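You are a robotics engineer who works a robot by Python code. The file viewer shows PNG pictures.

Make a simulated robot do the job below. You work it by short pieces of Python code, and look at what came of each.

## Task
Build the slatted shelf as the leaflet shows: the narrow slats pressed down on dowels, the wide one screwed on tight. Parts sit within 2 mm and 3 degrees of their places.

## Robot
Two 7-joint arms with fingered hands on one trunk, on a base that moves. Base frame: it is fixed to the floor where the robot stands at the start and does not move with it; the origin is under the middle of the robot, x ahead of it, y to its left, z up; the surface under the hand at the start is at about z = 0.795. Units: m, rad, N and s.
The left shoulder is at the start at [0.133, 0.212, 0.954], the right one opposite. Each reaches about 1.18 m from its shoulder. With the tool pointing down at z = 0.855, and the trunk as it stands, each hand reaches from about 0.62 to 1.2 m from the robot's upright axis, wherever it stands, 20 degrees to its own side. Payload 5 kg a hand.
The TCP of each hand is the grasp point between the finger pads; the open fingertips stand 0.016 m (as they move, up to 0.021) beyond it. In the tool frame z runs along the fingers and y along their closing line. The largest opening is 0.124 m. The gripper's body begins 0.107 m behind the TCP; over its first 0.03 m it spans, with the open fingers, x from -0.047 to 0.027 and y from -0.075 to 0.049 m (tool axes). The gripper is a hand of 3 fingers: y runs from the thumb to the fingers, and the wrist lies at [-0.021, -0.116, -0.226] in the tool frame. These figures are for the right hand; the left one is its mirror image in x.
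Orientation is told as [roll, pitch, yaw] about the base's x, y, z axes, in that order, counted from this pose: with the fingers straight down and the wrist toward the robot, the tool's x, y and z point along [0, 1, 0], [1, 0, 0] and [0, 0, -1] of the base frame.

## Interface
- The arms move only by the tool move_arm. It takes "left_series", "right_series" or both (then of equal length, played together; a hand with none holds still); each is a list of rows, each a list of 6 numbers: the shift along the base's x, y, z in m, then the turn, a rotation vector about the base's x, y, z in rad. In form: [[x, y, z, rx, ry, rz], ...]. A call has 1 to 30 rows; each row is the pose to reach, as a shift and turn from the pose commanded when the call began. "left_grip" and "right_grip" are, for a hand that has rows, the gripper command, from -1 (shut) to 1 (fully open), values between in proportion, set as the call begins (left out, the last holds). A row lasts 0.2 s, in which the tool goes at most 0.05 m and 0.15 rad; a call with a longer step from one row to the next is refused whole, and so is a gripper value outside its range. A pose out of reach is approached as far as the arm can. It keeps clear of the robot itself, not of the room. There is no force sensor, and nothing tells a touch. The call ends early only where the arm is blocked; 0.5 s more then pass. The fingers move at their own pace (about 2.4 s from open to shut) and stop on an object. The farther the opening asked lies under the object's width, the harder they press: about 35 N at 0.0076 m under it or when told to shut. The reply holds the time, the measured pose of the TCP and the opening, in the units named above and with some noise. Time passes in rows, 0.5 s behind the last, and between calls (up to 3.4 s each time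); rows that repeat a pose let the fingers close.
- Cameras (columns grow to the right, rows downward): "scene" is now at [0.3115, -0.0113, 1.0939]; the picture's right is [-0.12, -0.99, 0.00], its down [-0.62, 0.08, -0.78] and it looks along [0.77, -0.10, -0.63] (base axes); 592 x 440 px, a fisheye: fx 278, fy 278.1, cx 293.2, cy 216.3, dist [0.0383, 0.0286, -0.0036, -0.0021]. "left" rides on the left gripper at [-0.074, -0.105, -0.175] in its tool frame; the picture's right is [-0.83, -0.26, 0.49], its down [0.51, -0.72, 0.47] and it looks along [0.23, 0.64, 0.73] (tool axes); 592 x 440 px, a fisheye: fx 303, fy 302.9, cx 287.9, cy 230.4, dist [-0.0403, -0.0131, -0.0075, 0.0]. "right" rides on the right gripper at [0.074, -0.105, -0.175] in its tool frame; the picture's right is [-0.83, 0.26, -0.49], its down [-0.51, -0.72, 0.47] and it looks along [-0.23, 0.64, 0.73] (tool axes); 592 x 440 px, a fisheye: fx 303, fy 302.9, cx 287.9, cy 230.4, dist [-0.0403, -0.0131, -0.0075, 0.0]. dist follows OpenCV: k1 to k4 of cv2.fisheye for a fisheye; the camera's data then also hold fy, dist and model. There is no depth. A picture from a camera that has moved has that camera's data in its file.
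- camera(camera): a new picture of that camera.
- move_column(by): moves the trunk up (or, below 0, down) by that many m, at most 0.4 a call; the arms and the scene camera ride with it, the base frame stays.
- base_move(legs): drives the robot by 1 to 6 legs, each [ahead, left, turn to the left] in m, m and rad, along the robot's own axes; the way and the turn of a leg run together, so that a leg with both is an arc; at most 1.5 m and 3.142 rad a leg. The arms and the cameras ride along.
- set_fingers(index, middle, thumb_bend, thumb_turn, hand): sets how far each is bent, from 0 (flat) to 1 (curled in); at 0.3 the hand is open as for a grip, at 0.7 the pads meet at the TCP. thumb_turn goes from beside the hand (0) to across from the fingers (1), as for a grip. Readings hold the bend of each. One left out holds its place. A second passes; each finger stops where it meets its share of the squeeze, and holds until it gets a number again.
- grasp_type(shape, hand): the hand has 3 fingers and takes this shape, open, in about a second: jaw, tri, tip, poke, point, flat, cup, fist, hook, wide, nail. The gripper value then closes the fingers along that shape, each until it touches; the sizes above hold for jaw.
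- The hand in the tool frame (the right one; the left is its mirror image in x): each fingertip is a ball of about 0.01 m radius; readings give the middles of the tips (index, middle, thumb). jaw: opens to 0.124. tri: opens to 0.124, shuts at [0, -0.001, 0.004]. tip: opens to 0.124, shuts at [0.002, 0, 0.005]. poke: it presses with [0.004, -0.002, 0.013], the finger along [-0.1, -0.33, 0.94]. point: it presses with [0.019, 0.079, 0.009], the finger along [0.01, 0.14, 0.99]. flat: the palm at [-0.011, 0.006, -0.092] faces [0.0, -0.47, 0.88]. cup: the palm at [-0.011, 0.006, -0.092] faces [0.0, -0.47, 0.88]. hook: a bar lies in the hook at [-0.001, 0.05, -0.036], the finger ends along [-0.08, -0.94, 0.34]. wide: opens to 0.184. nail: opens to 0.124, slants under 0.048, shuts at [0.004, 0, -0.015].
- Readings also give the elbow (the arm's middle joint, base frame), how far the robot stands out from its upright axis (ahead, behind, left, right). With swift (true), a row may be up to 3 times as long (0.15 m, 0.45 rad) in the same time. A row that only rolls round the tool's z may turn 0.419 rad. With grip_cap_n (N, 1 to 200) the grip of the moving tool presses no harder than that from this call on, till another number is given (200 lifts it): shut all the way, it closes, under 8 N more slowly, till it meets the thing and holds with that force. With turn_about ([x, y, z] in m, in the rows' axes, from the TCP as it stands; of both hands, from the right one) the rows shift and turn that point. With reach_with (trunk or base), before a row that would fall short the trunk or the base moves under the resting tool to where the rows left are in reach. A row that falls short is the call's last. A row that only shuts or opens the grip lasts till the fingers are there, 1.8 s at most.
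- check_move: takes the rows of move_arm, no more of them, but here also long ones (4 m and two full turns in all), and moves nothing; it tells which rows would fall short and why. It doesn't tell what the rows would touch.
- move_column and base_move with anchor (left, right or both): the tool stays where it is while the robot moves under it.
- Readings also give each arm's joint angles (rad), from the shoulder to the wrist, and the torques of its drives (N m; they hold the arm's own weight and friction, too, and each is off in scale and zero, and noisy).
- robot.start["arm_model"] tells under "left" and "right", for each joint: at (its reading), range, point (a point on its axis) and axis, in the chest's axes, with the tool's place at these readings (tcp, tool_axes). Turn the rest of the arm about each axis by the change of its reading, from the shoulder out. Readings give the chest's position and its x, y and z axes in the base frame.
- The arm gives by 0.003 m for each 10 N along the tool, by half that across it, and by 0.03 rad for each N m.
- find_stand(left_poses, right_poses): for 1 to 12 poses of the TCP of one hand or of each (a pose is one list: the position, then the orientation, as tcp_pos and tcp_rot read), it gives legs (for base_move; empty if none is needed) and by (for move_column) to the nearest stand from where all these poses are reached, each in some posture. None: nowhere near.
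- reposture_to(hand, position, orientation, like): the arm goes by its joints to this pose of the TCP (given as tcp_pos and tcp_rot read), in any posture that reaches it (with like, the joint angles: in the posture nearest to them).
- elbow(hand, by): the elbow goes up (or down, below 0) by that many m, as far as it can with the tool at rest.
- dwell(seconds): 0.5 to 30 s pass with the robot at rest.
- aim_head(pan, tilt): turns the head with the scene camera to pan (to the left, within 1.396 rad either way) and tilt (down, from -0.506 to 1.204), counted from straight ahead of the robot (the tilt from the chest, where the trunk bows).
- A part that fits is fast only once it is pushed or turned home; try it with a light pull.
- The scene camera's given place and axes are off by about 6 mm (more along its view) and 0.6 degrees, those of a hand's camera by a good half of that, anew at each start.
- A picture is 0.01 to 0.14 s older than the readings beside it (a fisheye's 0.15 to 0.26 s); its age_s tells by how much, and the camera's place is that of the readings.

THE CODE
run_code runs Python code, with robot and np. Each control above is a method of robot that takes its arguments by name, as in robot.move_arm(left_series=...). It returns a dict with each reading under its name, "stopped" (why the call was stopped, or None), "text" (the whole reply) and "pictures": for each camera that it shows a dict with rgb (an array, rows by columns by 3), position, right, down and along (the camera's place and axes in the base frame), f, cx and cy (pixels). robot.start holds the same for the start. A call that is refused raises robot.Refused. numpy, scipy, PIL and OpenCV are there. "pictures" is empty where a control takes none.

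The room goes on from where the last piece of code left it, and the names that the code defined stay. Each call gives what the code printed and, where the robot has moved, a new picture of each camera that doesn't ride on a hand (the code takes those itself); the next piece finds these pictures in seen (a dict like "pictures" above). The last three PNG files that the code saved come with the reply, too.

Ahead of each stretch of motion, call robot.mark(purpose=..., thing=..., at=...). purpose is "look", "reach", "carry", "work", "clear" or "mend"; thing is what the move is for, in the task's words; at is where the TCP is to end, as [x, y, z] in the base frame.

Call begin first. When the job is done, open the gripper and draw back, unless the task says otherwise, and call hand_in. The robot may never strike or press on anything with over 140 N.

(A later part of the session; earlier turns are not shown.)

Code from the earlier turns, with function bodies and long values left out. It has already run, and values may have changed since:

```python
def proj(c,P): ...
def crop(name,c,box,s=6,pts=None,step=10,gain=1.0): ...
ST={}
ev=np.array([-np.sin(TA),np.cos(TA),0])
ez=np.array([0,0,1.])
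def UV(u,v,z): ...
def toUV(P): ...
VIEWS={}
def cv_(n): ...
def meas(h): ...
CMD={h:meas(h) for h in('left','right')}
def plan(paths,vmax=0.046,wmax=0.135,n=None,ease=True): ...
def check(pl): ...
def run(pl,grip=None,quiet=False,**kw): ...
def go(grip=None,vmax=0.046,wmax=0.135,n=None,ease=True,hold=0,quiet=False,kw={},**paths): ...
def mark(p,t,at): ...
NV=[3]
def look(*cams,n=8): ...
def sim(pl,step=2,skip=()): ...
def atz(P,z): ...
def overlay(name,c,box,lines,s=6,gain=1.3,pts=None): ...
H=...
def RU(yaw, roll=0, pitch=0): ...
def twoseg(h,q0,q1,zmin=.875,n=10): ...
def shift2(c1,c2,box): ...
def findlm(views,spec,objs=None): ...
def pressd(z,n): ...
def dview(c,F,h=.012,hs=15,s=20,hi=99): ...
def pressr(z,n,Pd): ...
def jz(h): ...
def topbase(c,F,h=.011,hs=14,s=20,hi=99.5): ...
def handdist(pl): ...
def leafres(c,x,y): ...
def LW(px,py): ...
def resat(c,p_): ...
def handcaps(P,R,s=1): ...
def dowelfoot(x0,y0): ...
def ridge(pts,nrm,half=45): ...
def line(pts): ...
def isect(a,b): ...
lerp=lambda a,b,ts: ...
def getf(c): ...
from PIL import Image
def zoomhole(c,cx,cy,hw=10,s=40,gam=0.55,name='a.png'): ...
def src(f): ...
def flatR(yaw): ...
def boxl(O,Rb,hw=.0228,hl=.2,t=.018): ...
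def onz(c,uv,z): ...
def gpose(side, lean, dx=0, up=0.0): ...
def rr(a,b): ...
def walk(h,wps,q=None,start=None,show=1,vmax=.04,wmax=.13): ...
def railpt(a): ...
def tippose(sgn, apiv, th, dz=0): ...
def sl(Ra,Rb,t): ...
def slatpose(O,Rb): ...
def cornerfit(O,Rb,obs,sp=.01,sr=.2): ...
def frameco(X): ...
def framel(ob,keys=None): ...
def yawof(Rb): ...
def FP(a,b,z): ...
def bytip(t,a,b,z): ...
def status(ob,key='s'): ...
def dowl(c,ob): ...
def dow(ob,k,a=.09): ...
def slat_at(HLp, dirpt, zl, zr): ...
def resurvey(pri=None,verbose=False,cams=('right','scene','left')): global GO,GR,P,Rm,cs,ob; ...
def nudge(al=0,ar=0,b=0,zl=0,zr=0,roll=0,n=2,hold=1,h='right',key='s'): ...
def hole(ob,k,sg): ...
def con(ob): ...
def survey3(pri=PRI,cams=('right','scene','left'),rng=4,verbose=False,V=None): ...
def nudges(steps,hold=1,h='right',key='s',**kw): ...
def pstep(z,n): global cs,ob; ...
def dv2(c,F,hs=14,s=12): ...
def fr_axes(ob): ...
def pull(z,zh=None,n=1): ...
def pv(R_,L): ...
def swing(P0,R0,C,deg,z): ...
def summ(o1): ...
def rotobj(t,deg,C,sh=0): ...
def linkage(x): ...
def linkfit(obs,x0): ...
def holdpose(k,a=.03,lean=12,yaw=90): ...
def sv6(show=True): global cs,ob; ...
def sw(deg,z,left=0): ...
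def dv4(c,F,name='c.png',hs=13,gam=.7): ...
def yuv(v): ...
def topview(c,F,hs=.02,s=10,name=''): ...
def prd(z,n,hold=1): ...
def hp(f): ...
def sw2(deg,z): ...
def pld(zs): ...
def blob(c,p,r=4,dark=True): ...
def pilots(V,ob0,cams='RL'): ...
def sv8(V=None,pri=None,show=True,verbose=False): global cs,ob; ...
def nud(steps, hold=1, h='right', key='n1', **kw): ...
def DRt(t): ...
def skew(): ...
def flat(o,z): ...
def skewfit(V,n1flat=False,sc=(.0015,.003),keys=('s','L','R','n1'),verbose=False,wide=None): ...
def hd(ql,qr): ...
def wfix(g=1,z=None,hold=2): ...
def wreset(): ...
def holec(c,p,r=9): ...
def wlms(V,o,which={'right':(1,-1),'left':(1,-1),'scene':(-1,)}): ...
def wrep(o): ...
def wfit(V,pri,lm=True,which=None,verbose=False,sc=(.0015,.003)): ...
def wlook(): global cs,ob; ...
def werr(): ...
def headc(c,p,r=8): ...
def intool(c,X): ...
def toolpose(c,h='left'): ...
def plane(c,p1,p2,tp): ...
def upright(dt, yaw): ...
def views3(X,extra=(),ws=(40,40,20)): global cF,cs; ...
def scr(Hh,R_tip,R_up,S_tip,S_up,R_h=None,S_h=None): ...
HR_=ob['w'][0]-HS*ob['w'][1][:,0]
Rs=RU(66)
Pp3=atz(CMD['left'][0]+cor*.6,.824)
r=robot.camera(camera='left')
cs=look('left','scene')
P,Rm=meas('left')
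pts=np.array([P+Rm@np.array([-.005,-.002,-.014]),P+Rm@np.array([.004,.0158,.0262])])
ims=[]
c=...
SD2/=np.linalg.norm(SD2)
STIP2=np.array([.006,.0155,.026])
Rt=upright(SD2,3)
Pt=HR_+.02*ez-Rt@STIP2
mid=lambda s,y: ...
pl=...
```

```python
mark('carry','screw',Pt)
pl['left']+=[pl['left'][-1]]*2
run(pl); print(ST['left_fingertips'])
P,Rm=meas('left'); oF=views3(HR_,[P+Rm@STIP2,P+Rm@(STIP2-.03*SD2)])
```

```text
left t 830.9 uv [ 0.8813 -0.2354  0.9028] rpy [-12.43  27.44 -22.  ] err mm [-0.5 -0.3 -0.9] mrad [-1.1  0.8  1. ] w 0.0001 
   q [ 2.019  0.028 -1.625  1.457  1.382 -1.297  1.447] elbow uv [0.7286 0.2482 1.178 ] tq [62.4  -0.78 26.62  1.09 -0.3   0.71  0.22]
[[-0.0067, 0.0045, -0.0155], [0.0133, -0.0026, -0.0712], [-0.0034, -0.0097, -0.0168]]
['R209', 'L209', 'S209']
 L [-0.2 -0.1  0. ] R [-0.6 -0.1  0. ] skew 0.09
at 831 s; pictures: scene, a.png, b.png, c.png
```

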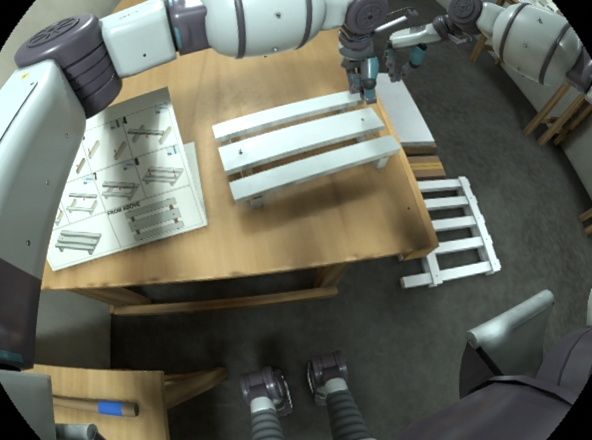

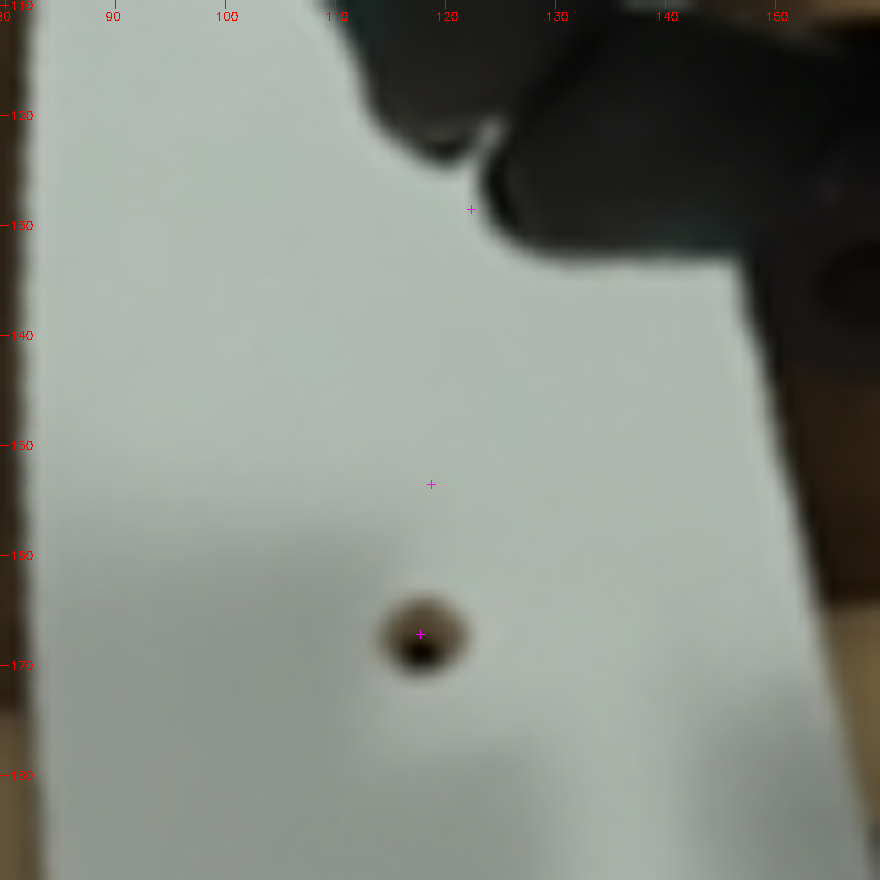

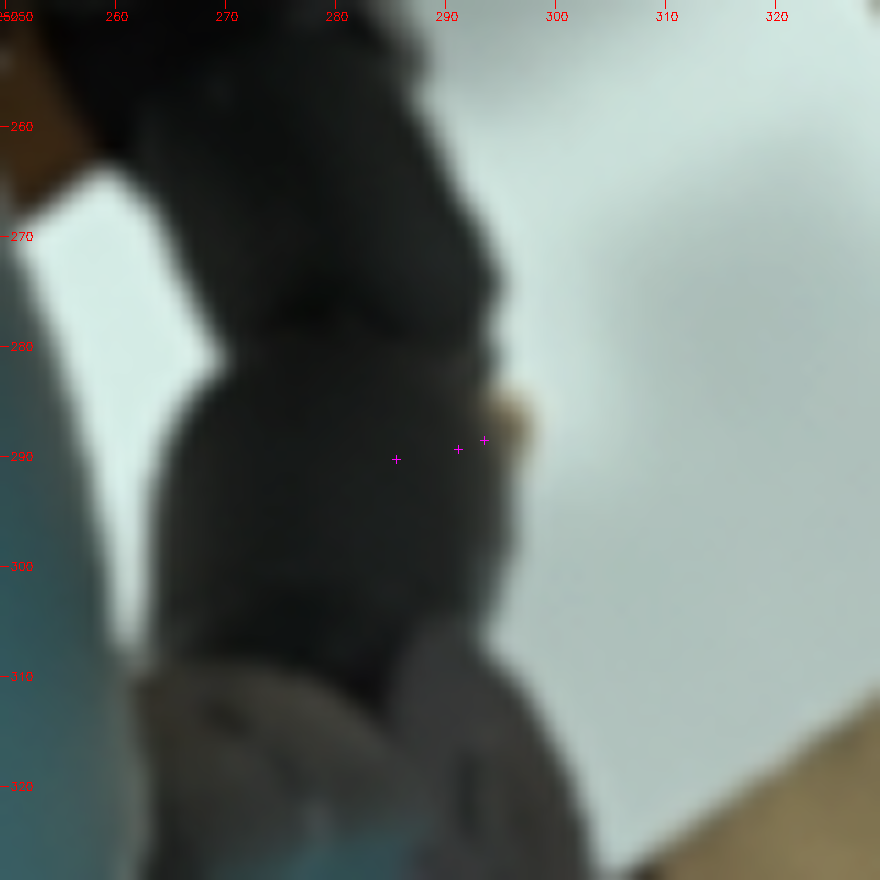

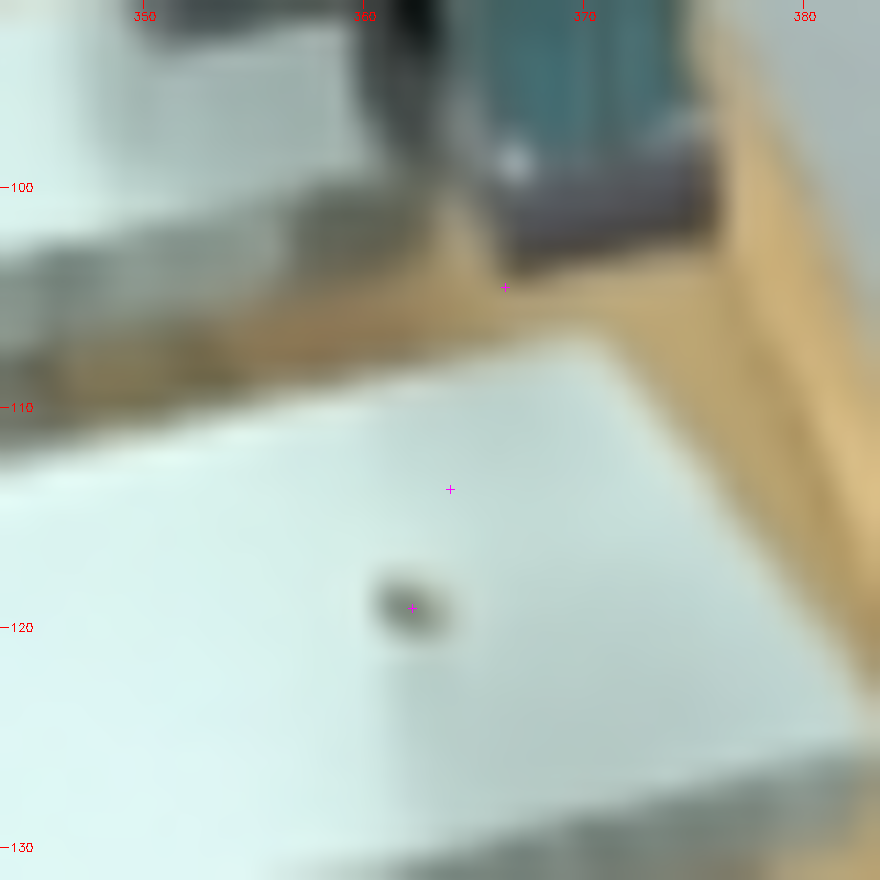

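```python
cs=look('right','left','scene',n=16)
crop('a.png',cs[0],(0,0,592,440),2.5 if 0 else 2,gain=1.3)
crop('b.png',cs[2],(60,0,440,280),4,gain=1.0)
crop('c.png',cs[1],(0,0,592,440),2,gain=1.3)
```

```text
['R210', 'L210', 'S210']
at 831 s; pictures: a.png, b.png, c.png
```

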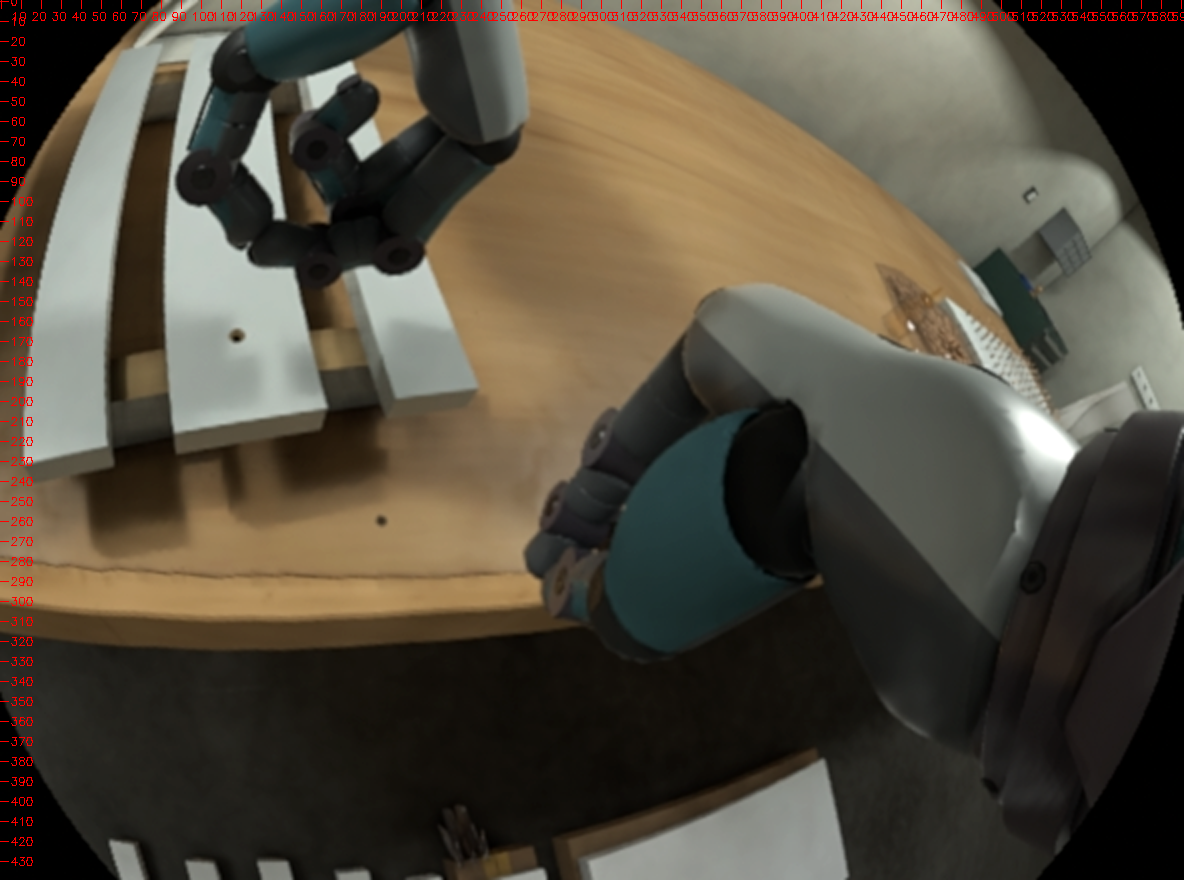

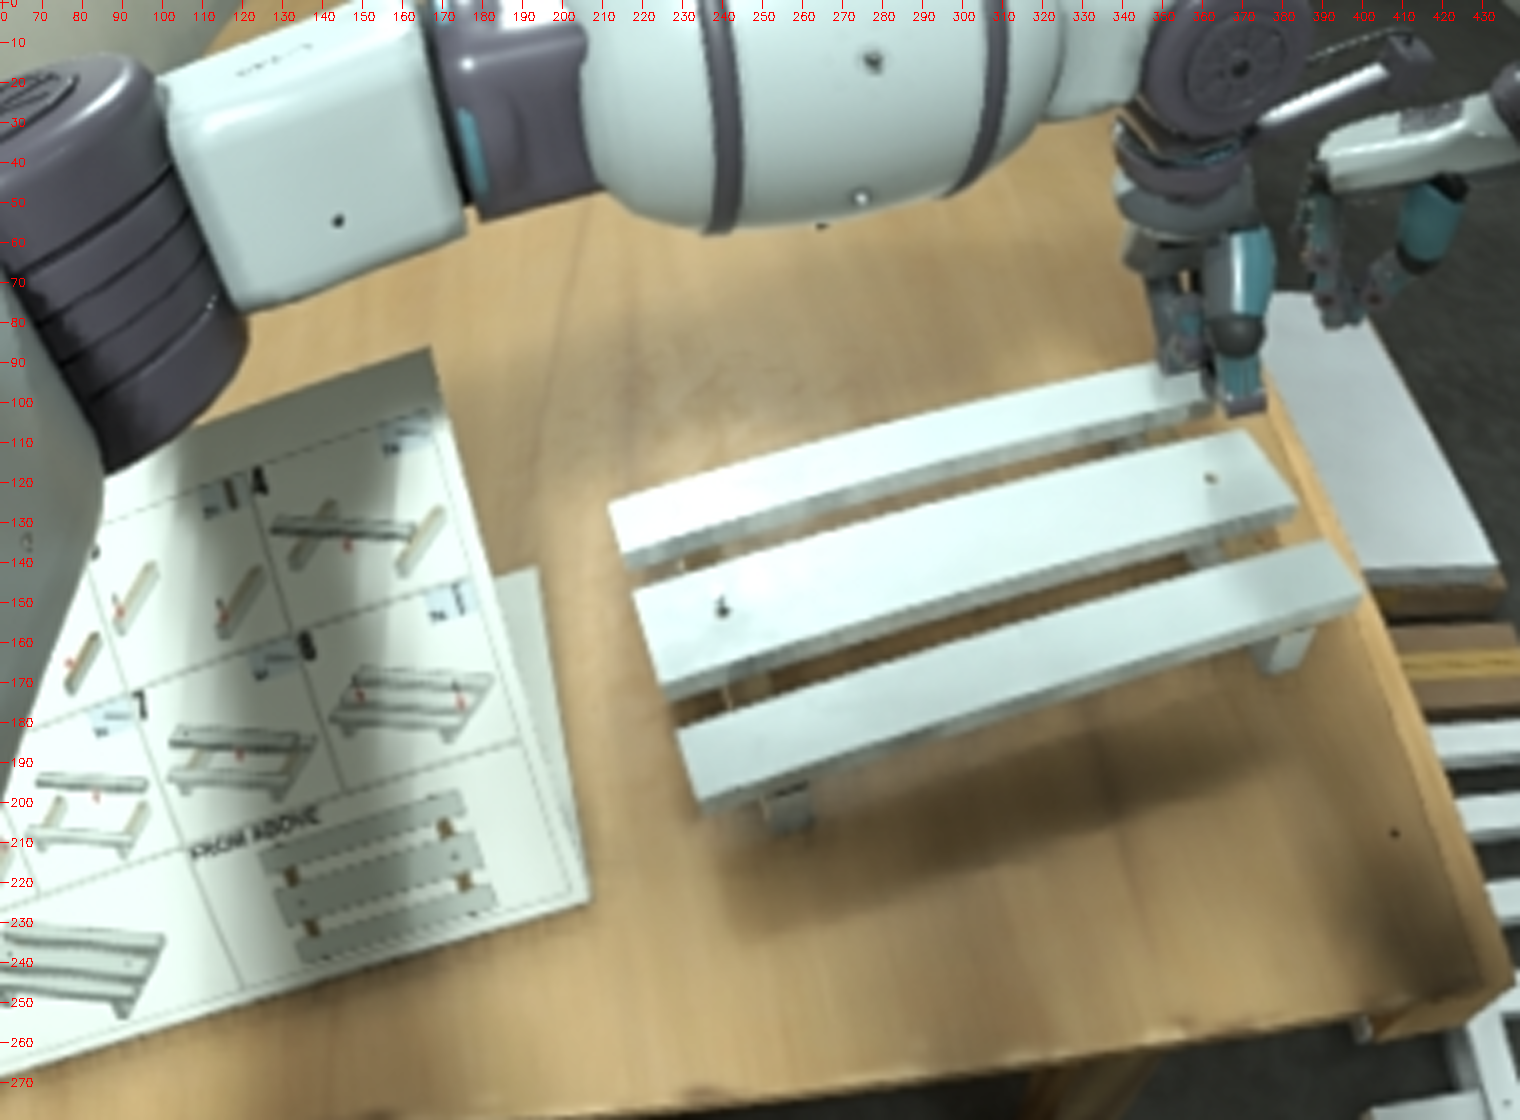

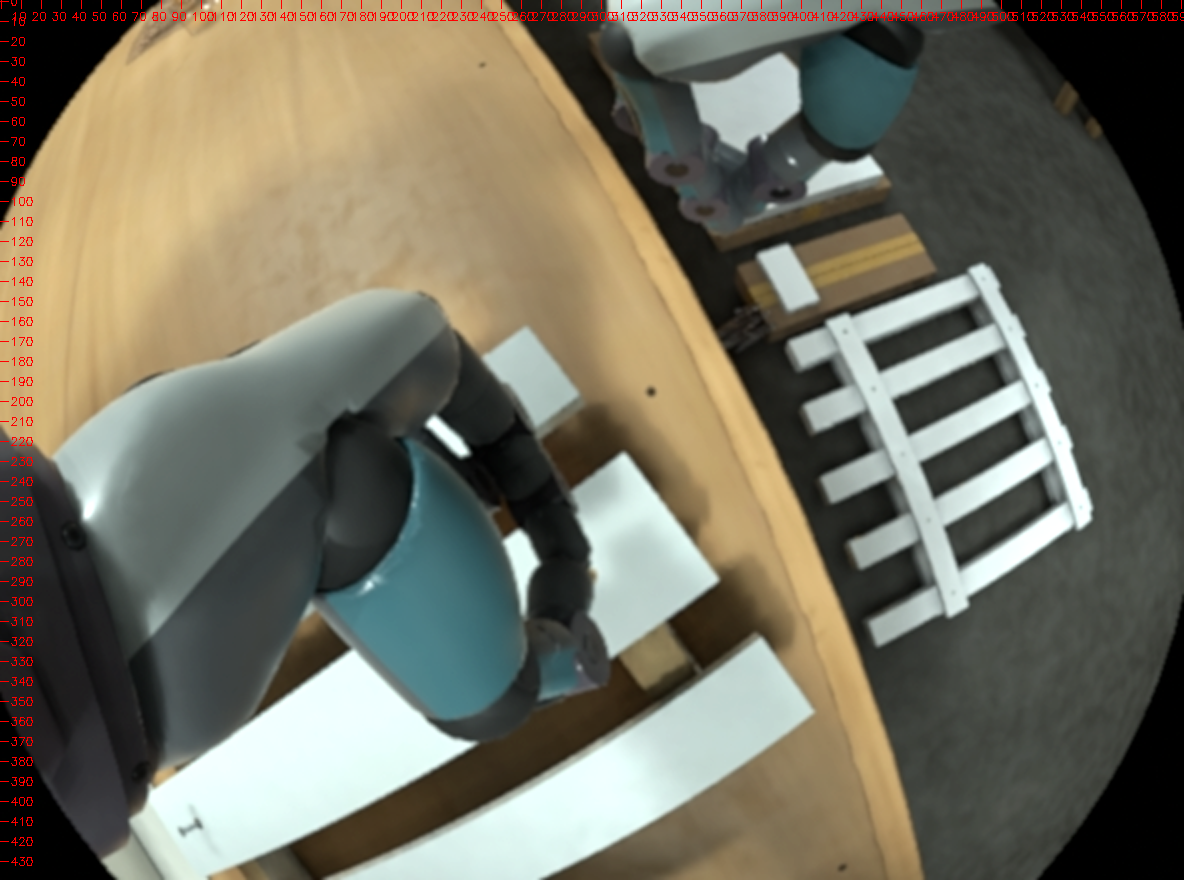

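```python
path=np.array([atz(P_,.795) for P_,R_ in pl['left']])
print(np.round(proj(cs[0],path)).tolist()); print(np.round(proj(cs[2],path)).tolist())
crop('a.png',cs[0],(150,0,430,190),5,gain=1.4,pts=proj(cs[0],path))
crop('b.png',cs[0],(20,10,200,260),5,gain=2.5,pts=proj(cs[0],path))
crop('c.png',cs[1],(60,280,400,440),4,gain=2.0)
```

```text
[[204.0, 4.0], [203.0, 8.0], [202.0, 12.0], [200.0, 17.0], [198.0, 22.0], [196.0, 28.0], [193.0, 34.0], [189.0, 41.0], [185.0, 48.0], [180.0, 57.0], [174.0, 67.0], [168.0, 77.0], [160.0, 90.0], [151.0, 105.0], [140.0, 121.0], [130.0, 141.0], [120.0, 163.0], [115.0, 185.0], [114.0, 198.0], [114.0, 205.0], [114.0, 205.0], [114.0, 205.0]]
[[117.0, 137.0], [128.0, 136.0], [140.0, 134.0], [152.0, 132.0], [165.0, 131.0], [179.0, 129.0], [193.0, 129.0], [207.0, 128.0], [221.0, 128.0], [235.0, 128.0], [250.0, 128.0], [264.0, 129.0], [279.0, 130.0], [295.0, 131.0], [310.0, 133.0], [325.0, 135.0], [339.0, 136.0], [351.0, 136.0], [357.0, 135.0], [360.0, 135.0], [360.0, 135.0], [360.0, 135.0]]
at 831 s; pictures: a.png, b.png, c.png
```

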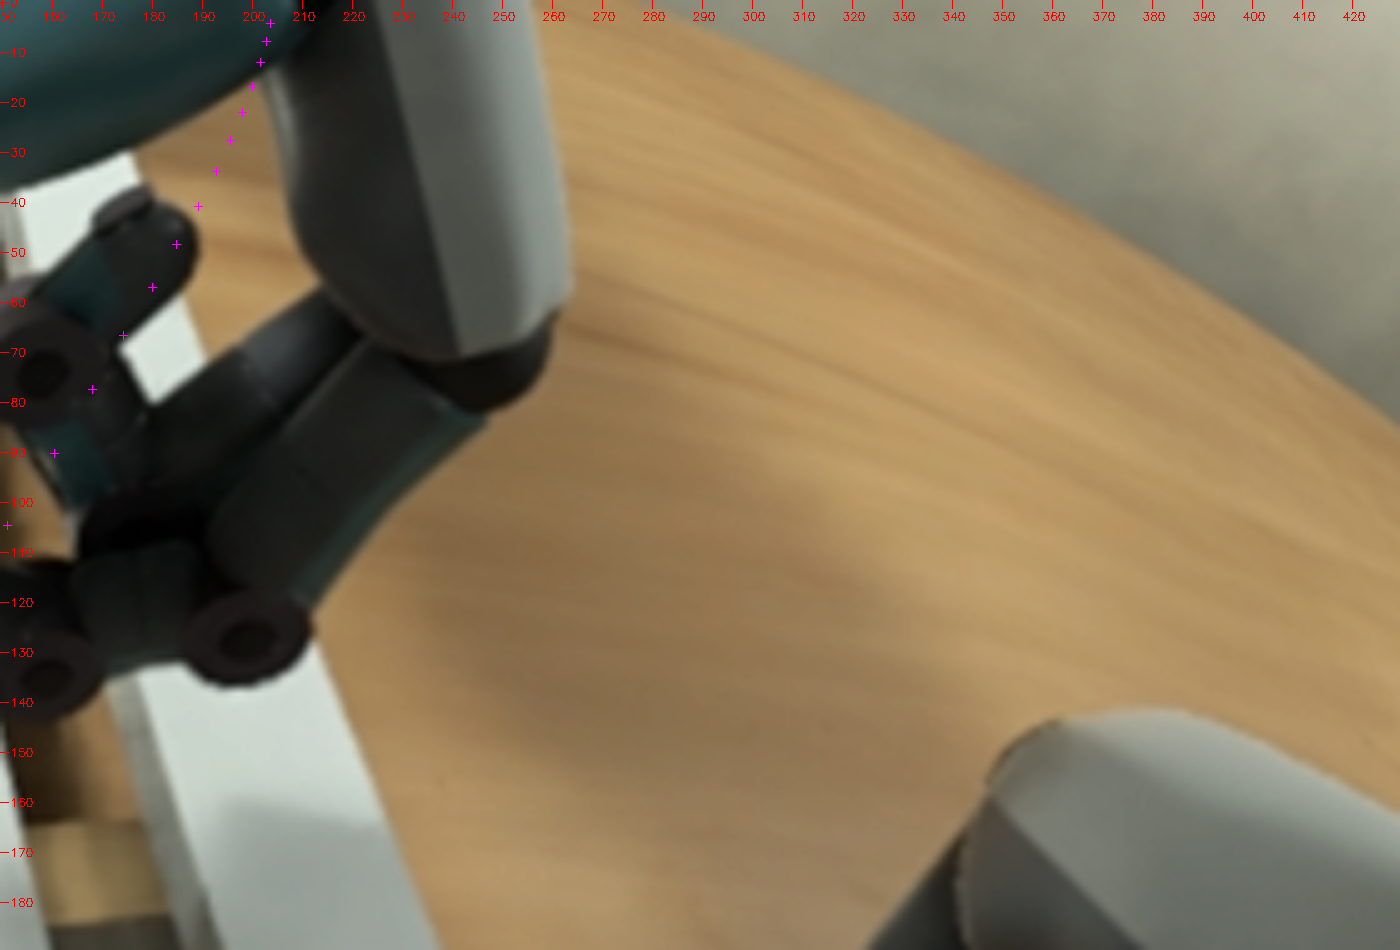

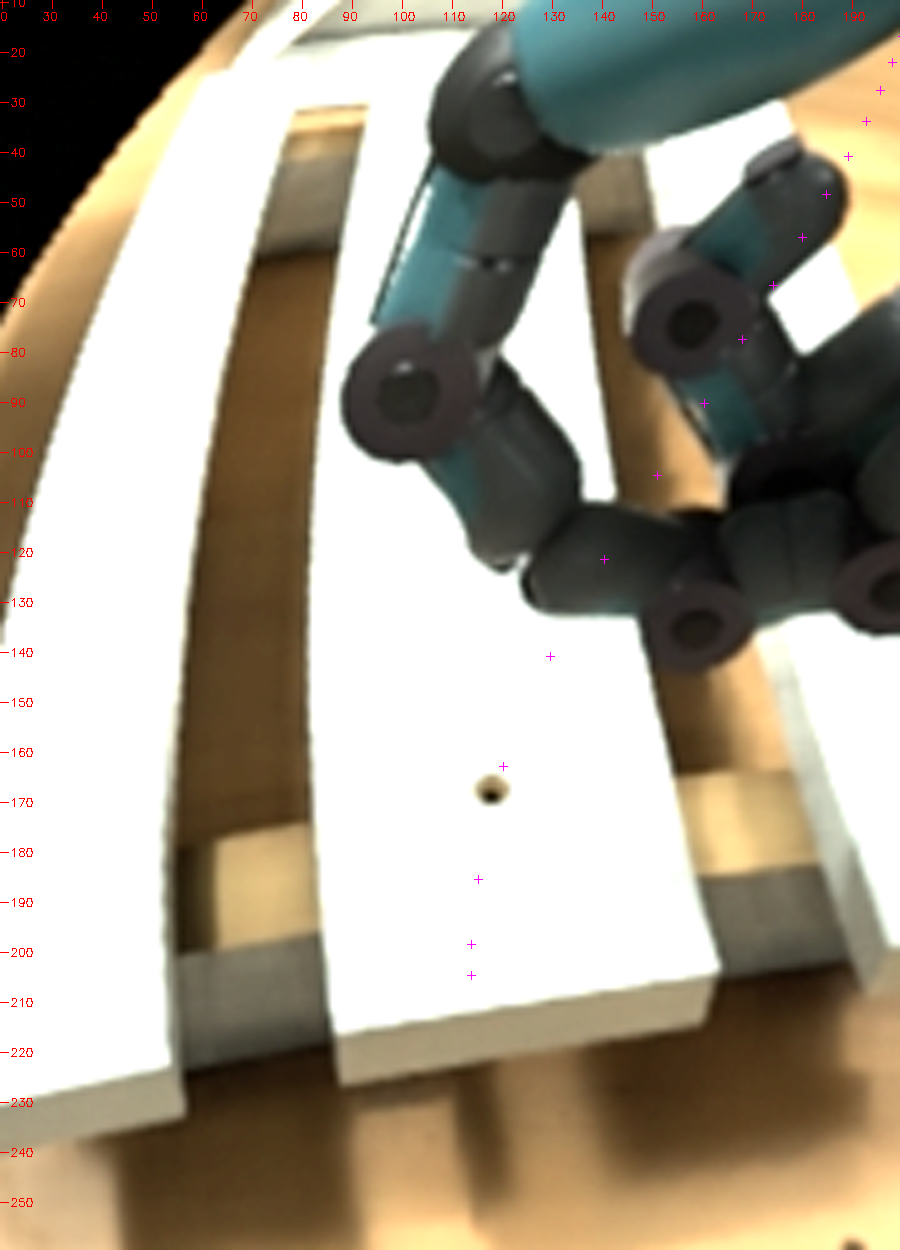

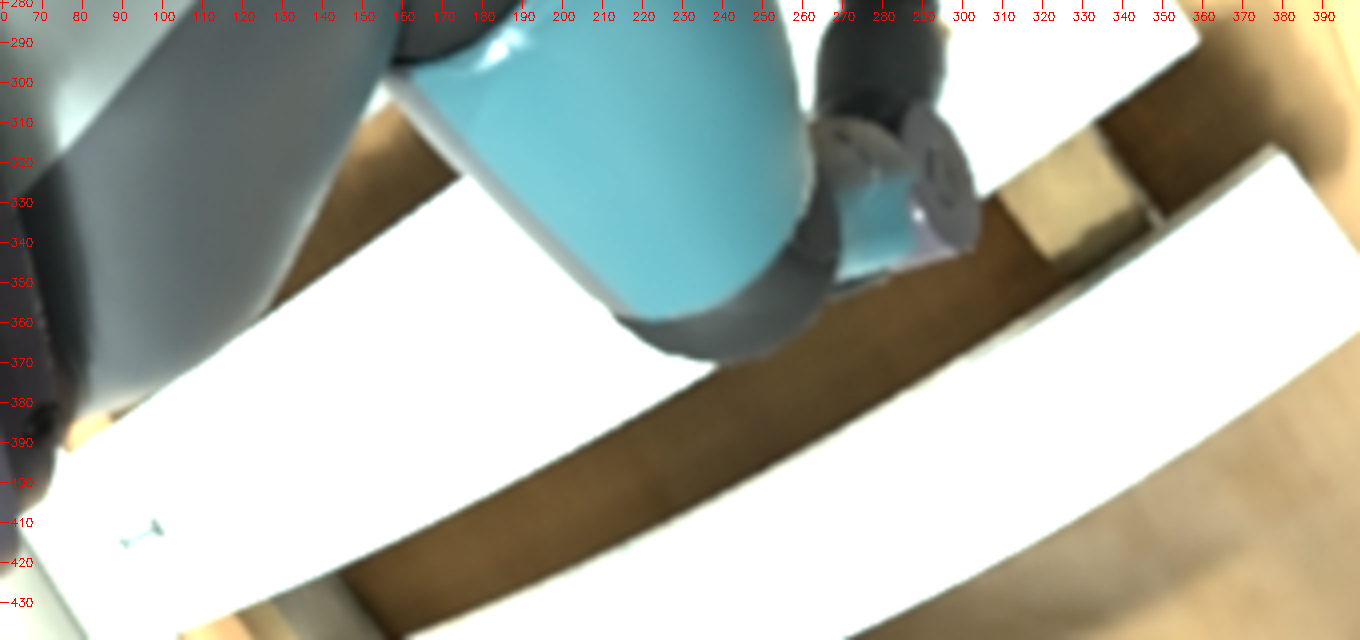

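```python
Pv=UV(.95,.06,1.04)
mark('mend','screw',Pv)
pl=plan({'left':[(UV(.89,-.19,.97),mid(.7,10)),(Pv,RU(50))]},vmax=.045); sim(pl)
pl['left']+=[pl['left'][-1]]*2
run(pl,{'left':2*.02/.124-1})
cs=look('right','left','scene',n=12)
crop('a.png',cs[0],(100,0,400,200),5,gain=1.4)
crop('b.png',cs[2],(60,0,440,280),4,gain=1.0)
crop('c.png',cs[1],(0,0,592,440),2,gain=1.2)
```

```text
left ['176 elb/le', '215 elb/le', '220 fing/le', '148 fing/le', '117 fing/le', '117 fing/le'] 
  q [ 2.3289  0.33   -1.7525  1.7324  1.2332 -1.7757  2.0974] elbow [0.6857 0.3894 1.3169]
left t 833.4 uv [0.9484 0.0611 1.0397] rpy [-0.11  0.23 27.9 ] err mm [-1.6  1.1 -0.3] mrad [-4.3  1.  -1.7] w 0.0195 
   q [ 2.335  0.332 -1.761  1.738  1.241 -1.765  2.101] elbow uv [0.6837 0.3945 1.321 ] tq [61.36  0.81 25.1  -4.71 -1.25 -0.65  0.27]
['R211', 'L211', 'S211']
at 833 s; pictures: scene, a.png, b.png, c.png
```

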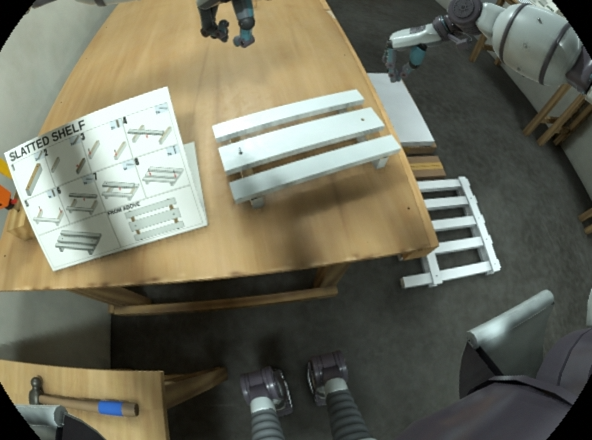

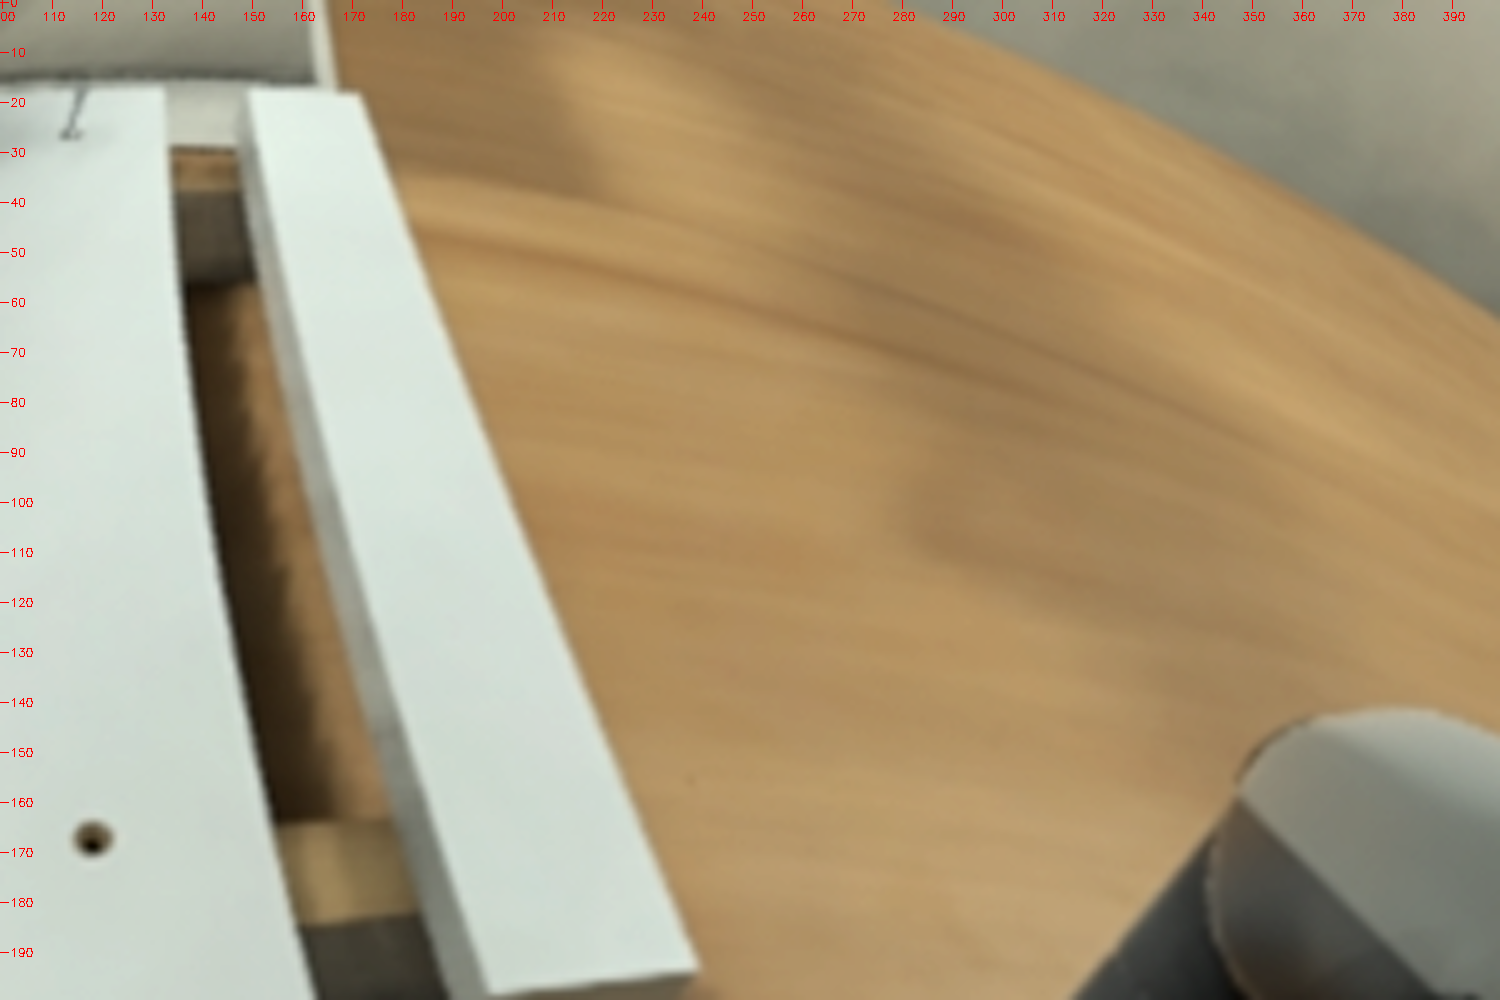

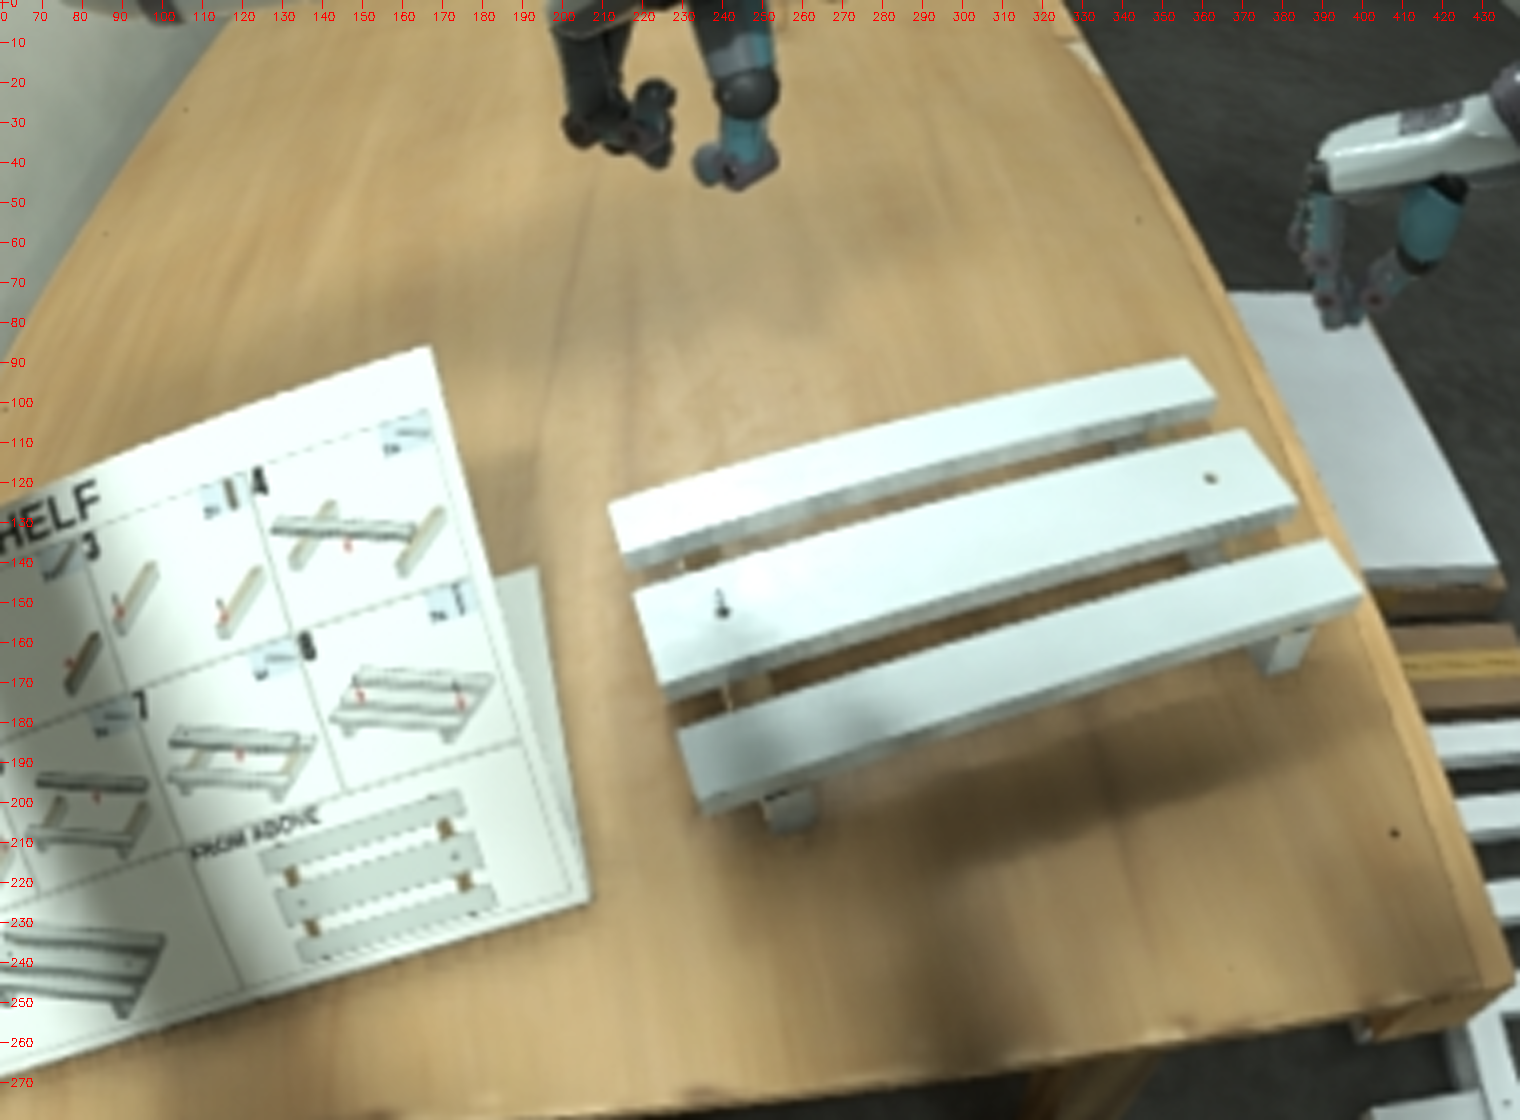

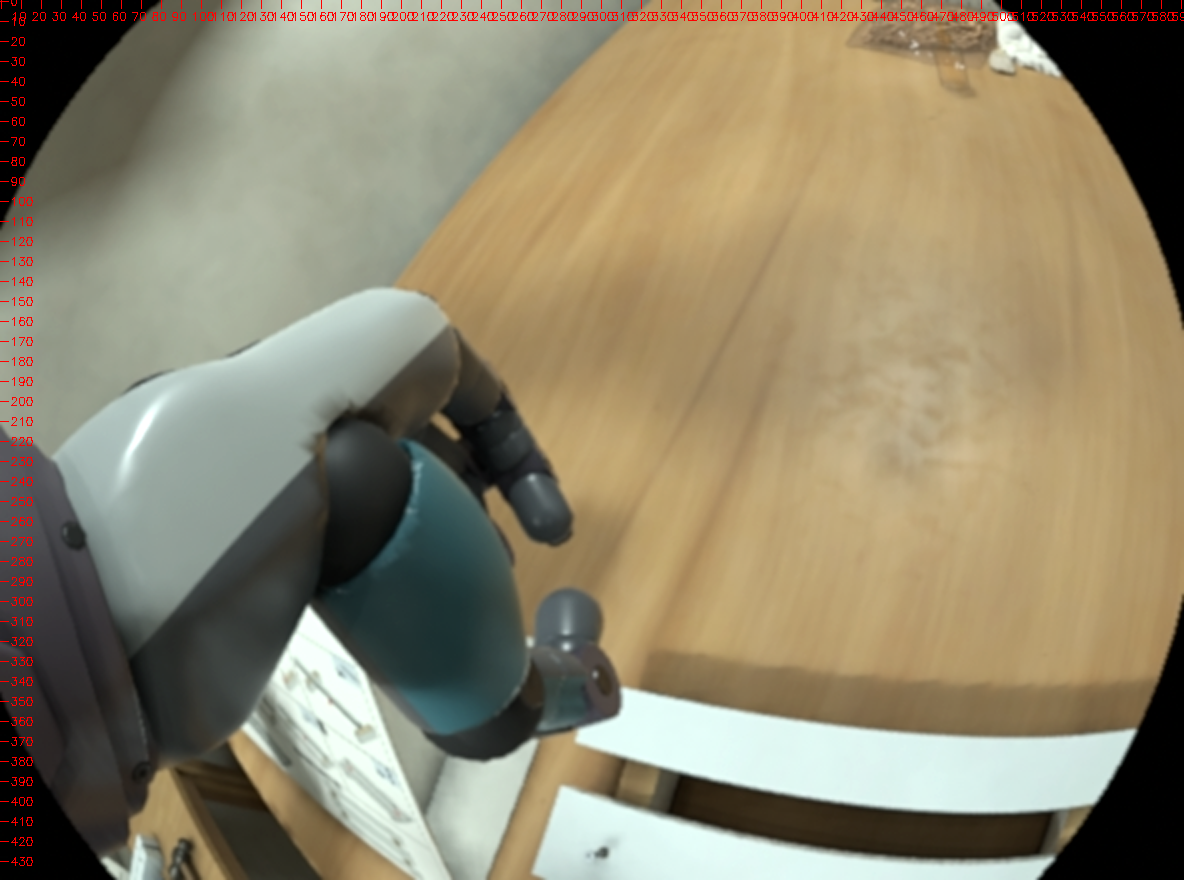

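```python
def gam(c,box,s,g=.5,gain=1):
    c2=dict(c); im=np.clip(c['rgb'].astype(float)*gain/255,0,1)**g*255; c2['rgb']=im; return crop(None,c2,box,s,gain=1.0)
Image.fromarray(gam(cs[1],(280,320,592,440),5)).save('a.png')
Image.fromarray(gam(cs[0],(0,0,260,300),4)).save('b.png')
Image.fromarray(gam(cs[2],(200,80,440,260),6,g=.8)).save('c.png')
```

```text
Traceback (most recent call last):
  File "code363", line 4, in <module>
    Image.fromarray(gam(cs[1],(280,320,592,440),5)).save('a.png')
    ~~~~~~~~~~~~~~~^^^^^^^^^^^^^^^^^^^^^^^^^^^^^^^^
TypeError: Cannot handle this data type: (1, 1, 3), <f8
at 833 s; pictures: none, as the robot has not moved
```

```python
def gam(c,box,s,g=.5,gain=1):
    c2=dict(c); im=np.clip(c['rgb'].astype(float)*gain/255,0,1)**g*255; c2['rgb']=im.astype(np.uint8); return np.clip(crop(None,c2,box,s,gain=1.0),0,255).astype(np.uint8)
Image.fromarray(gam(cs[1],(280,320,592,440),5)).save('a.png')
Image.fromarray(gam(cs[0],(0,0,260,300),4)).save('b.png')
Image.fromarray(gam(cs[2],(200,80,440,260),6,g=.8)).save('c.png')
```

```text
at 833 s; pictures: a.png, b.png, c.png
```

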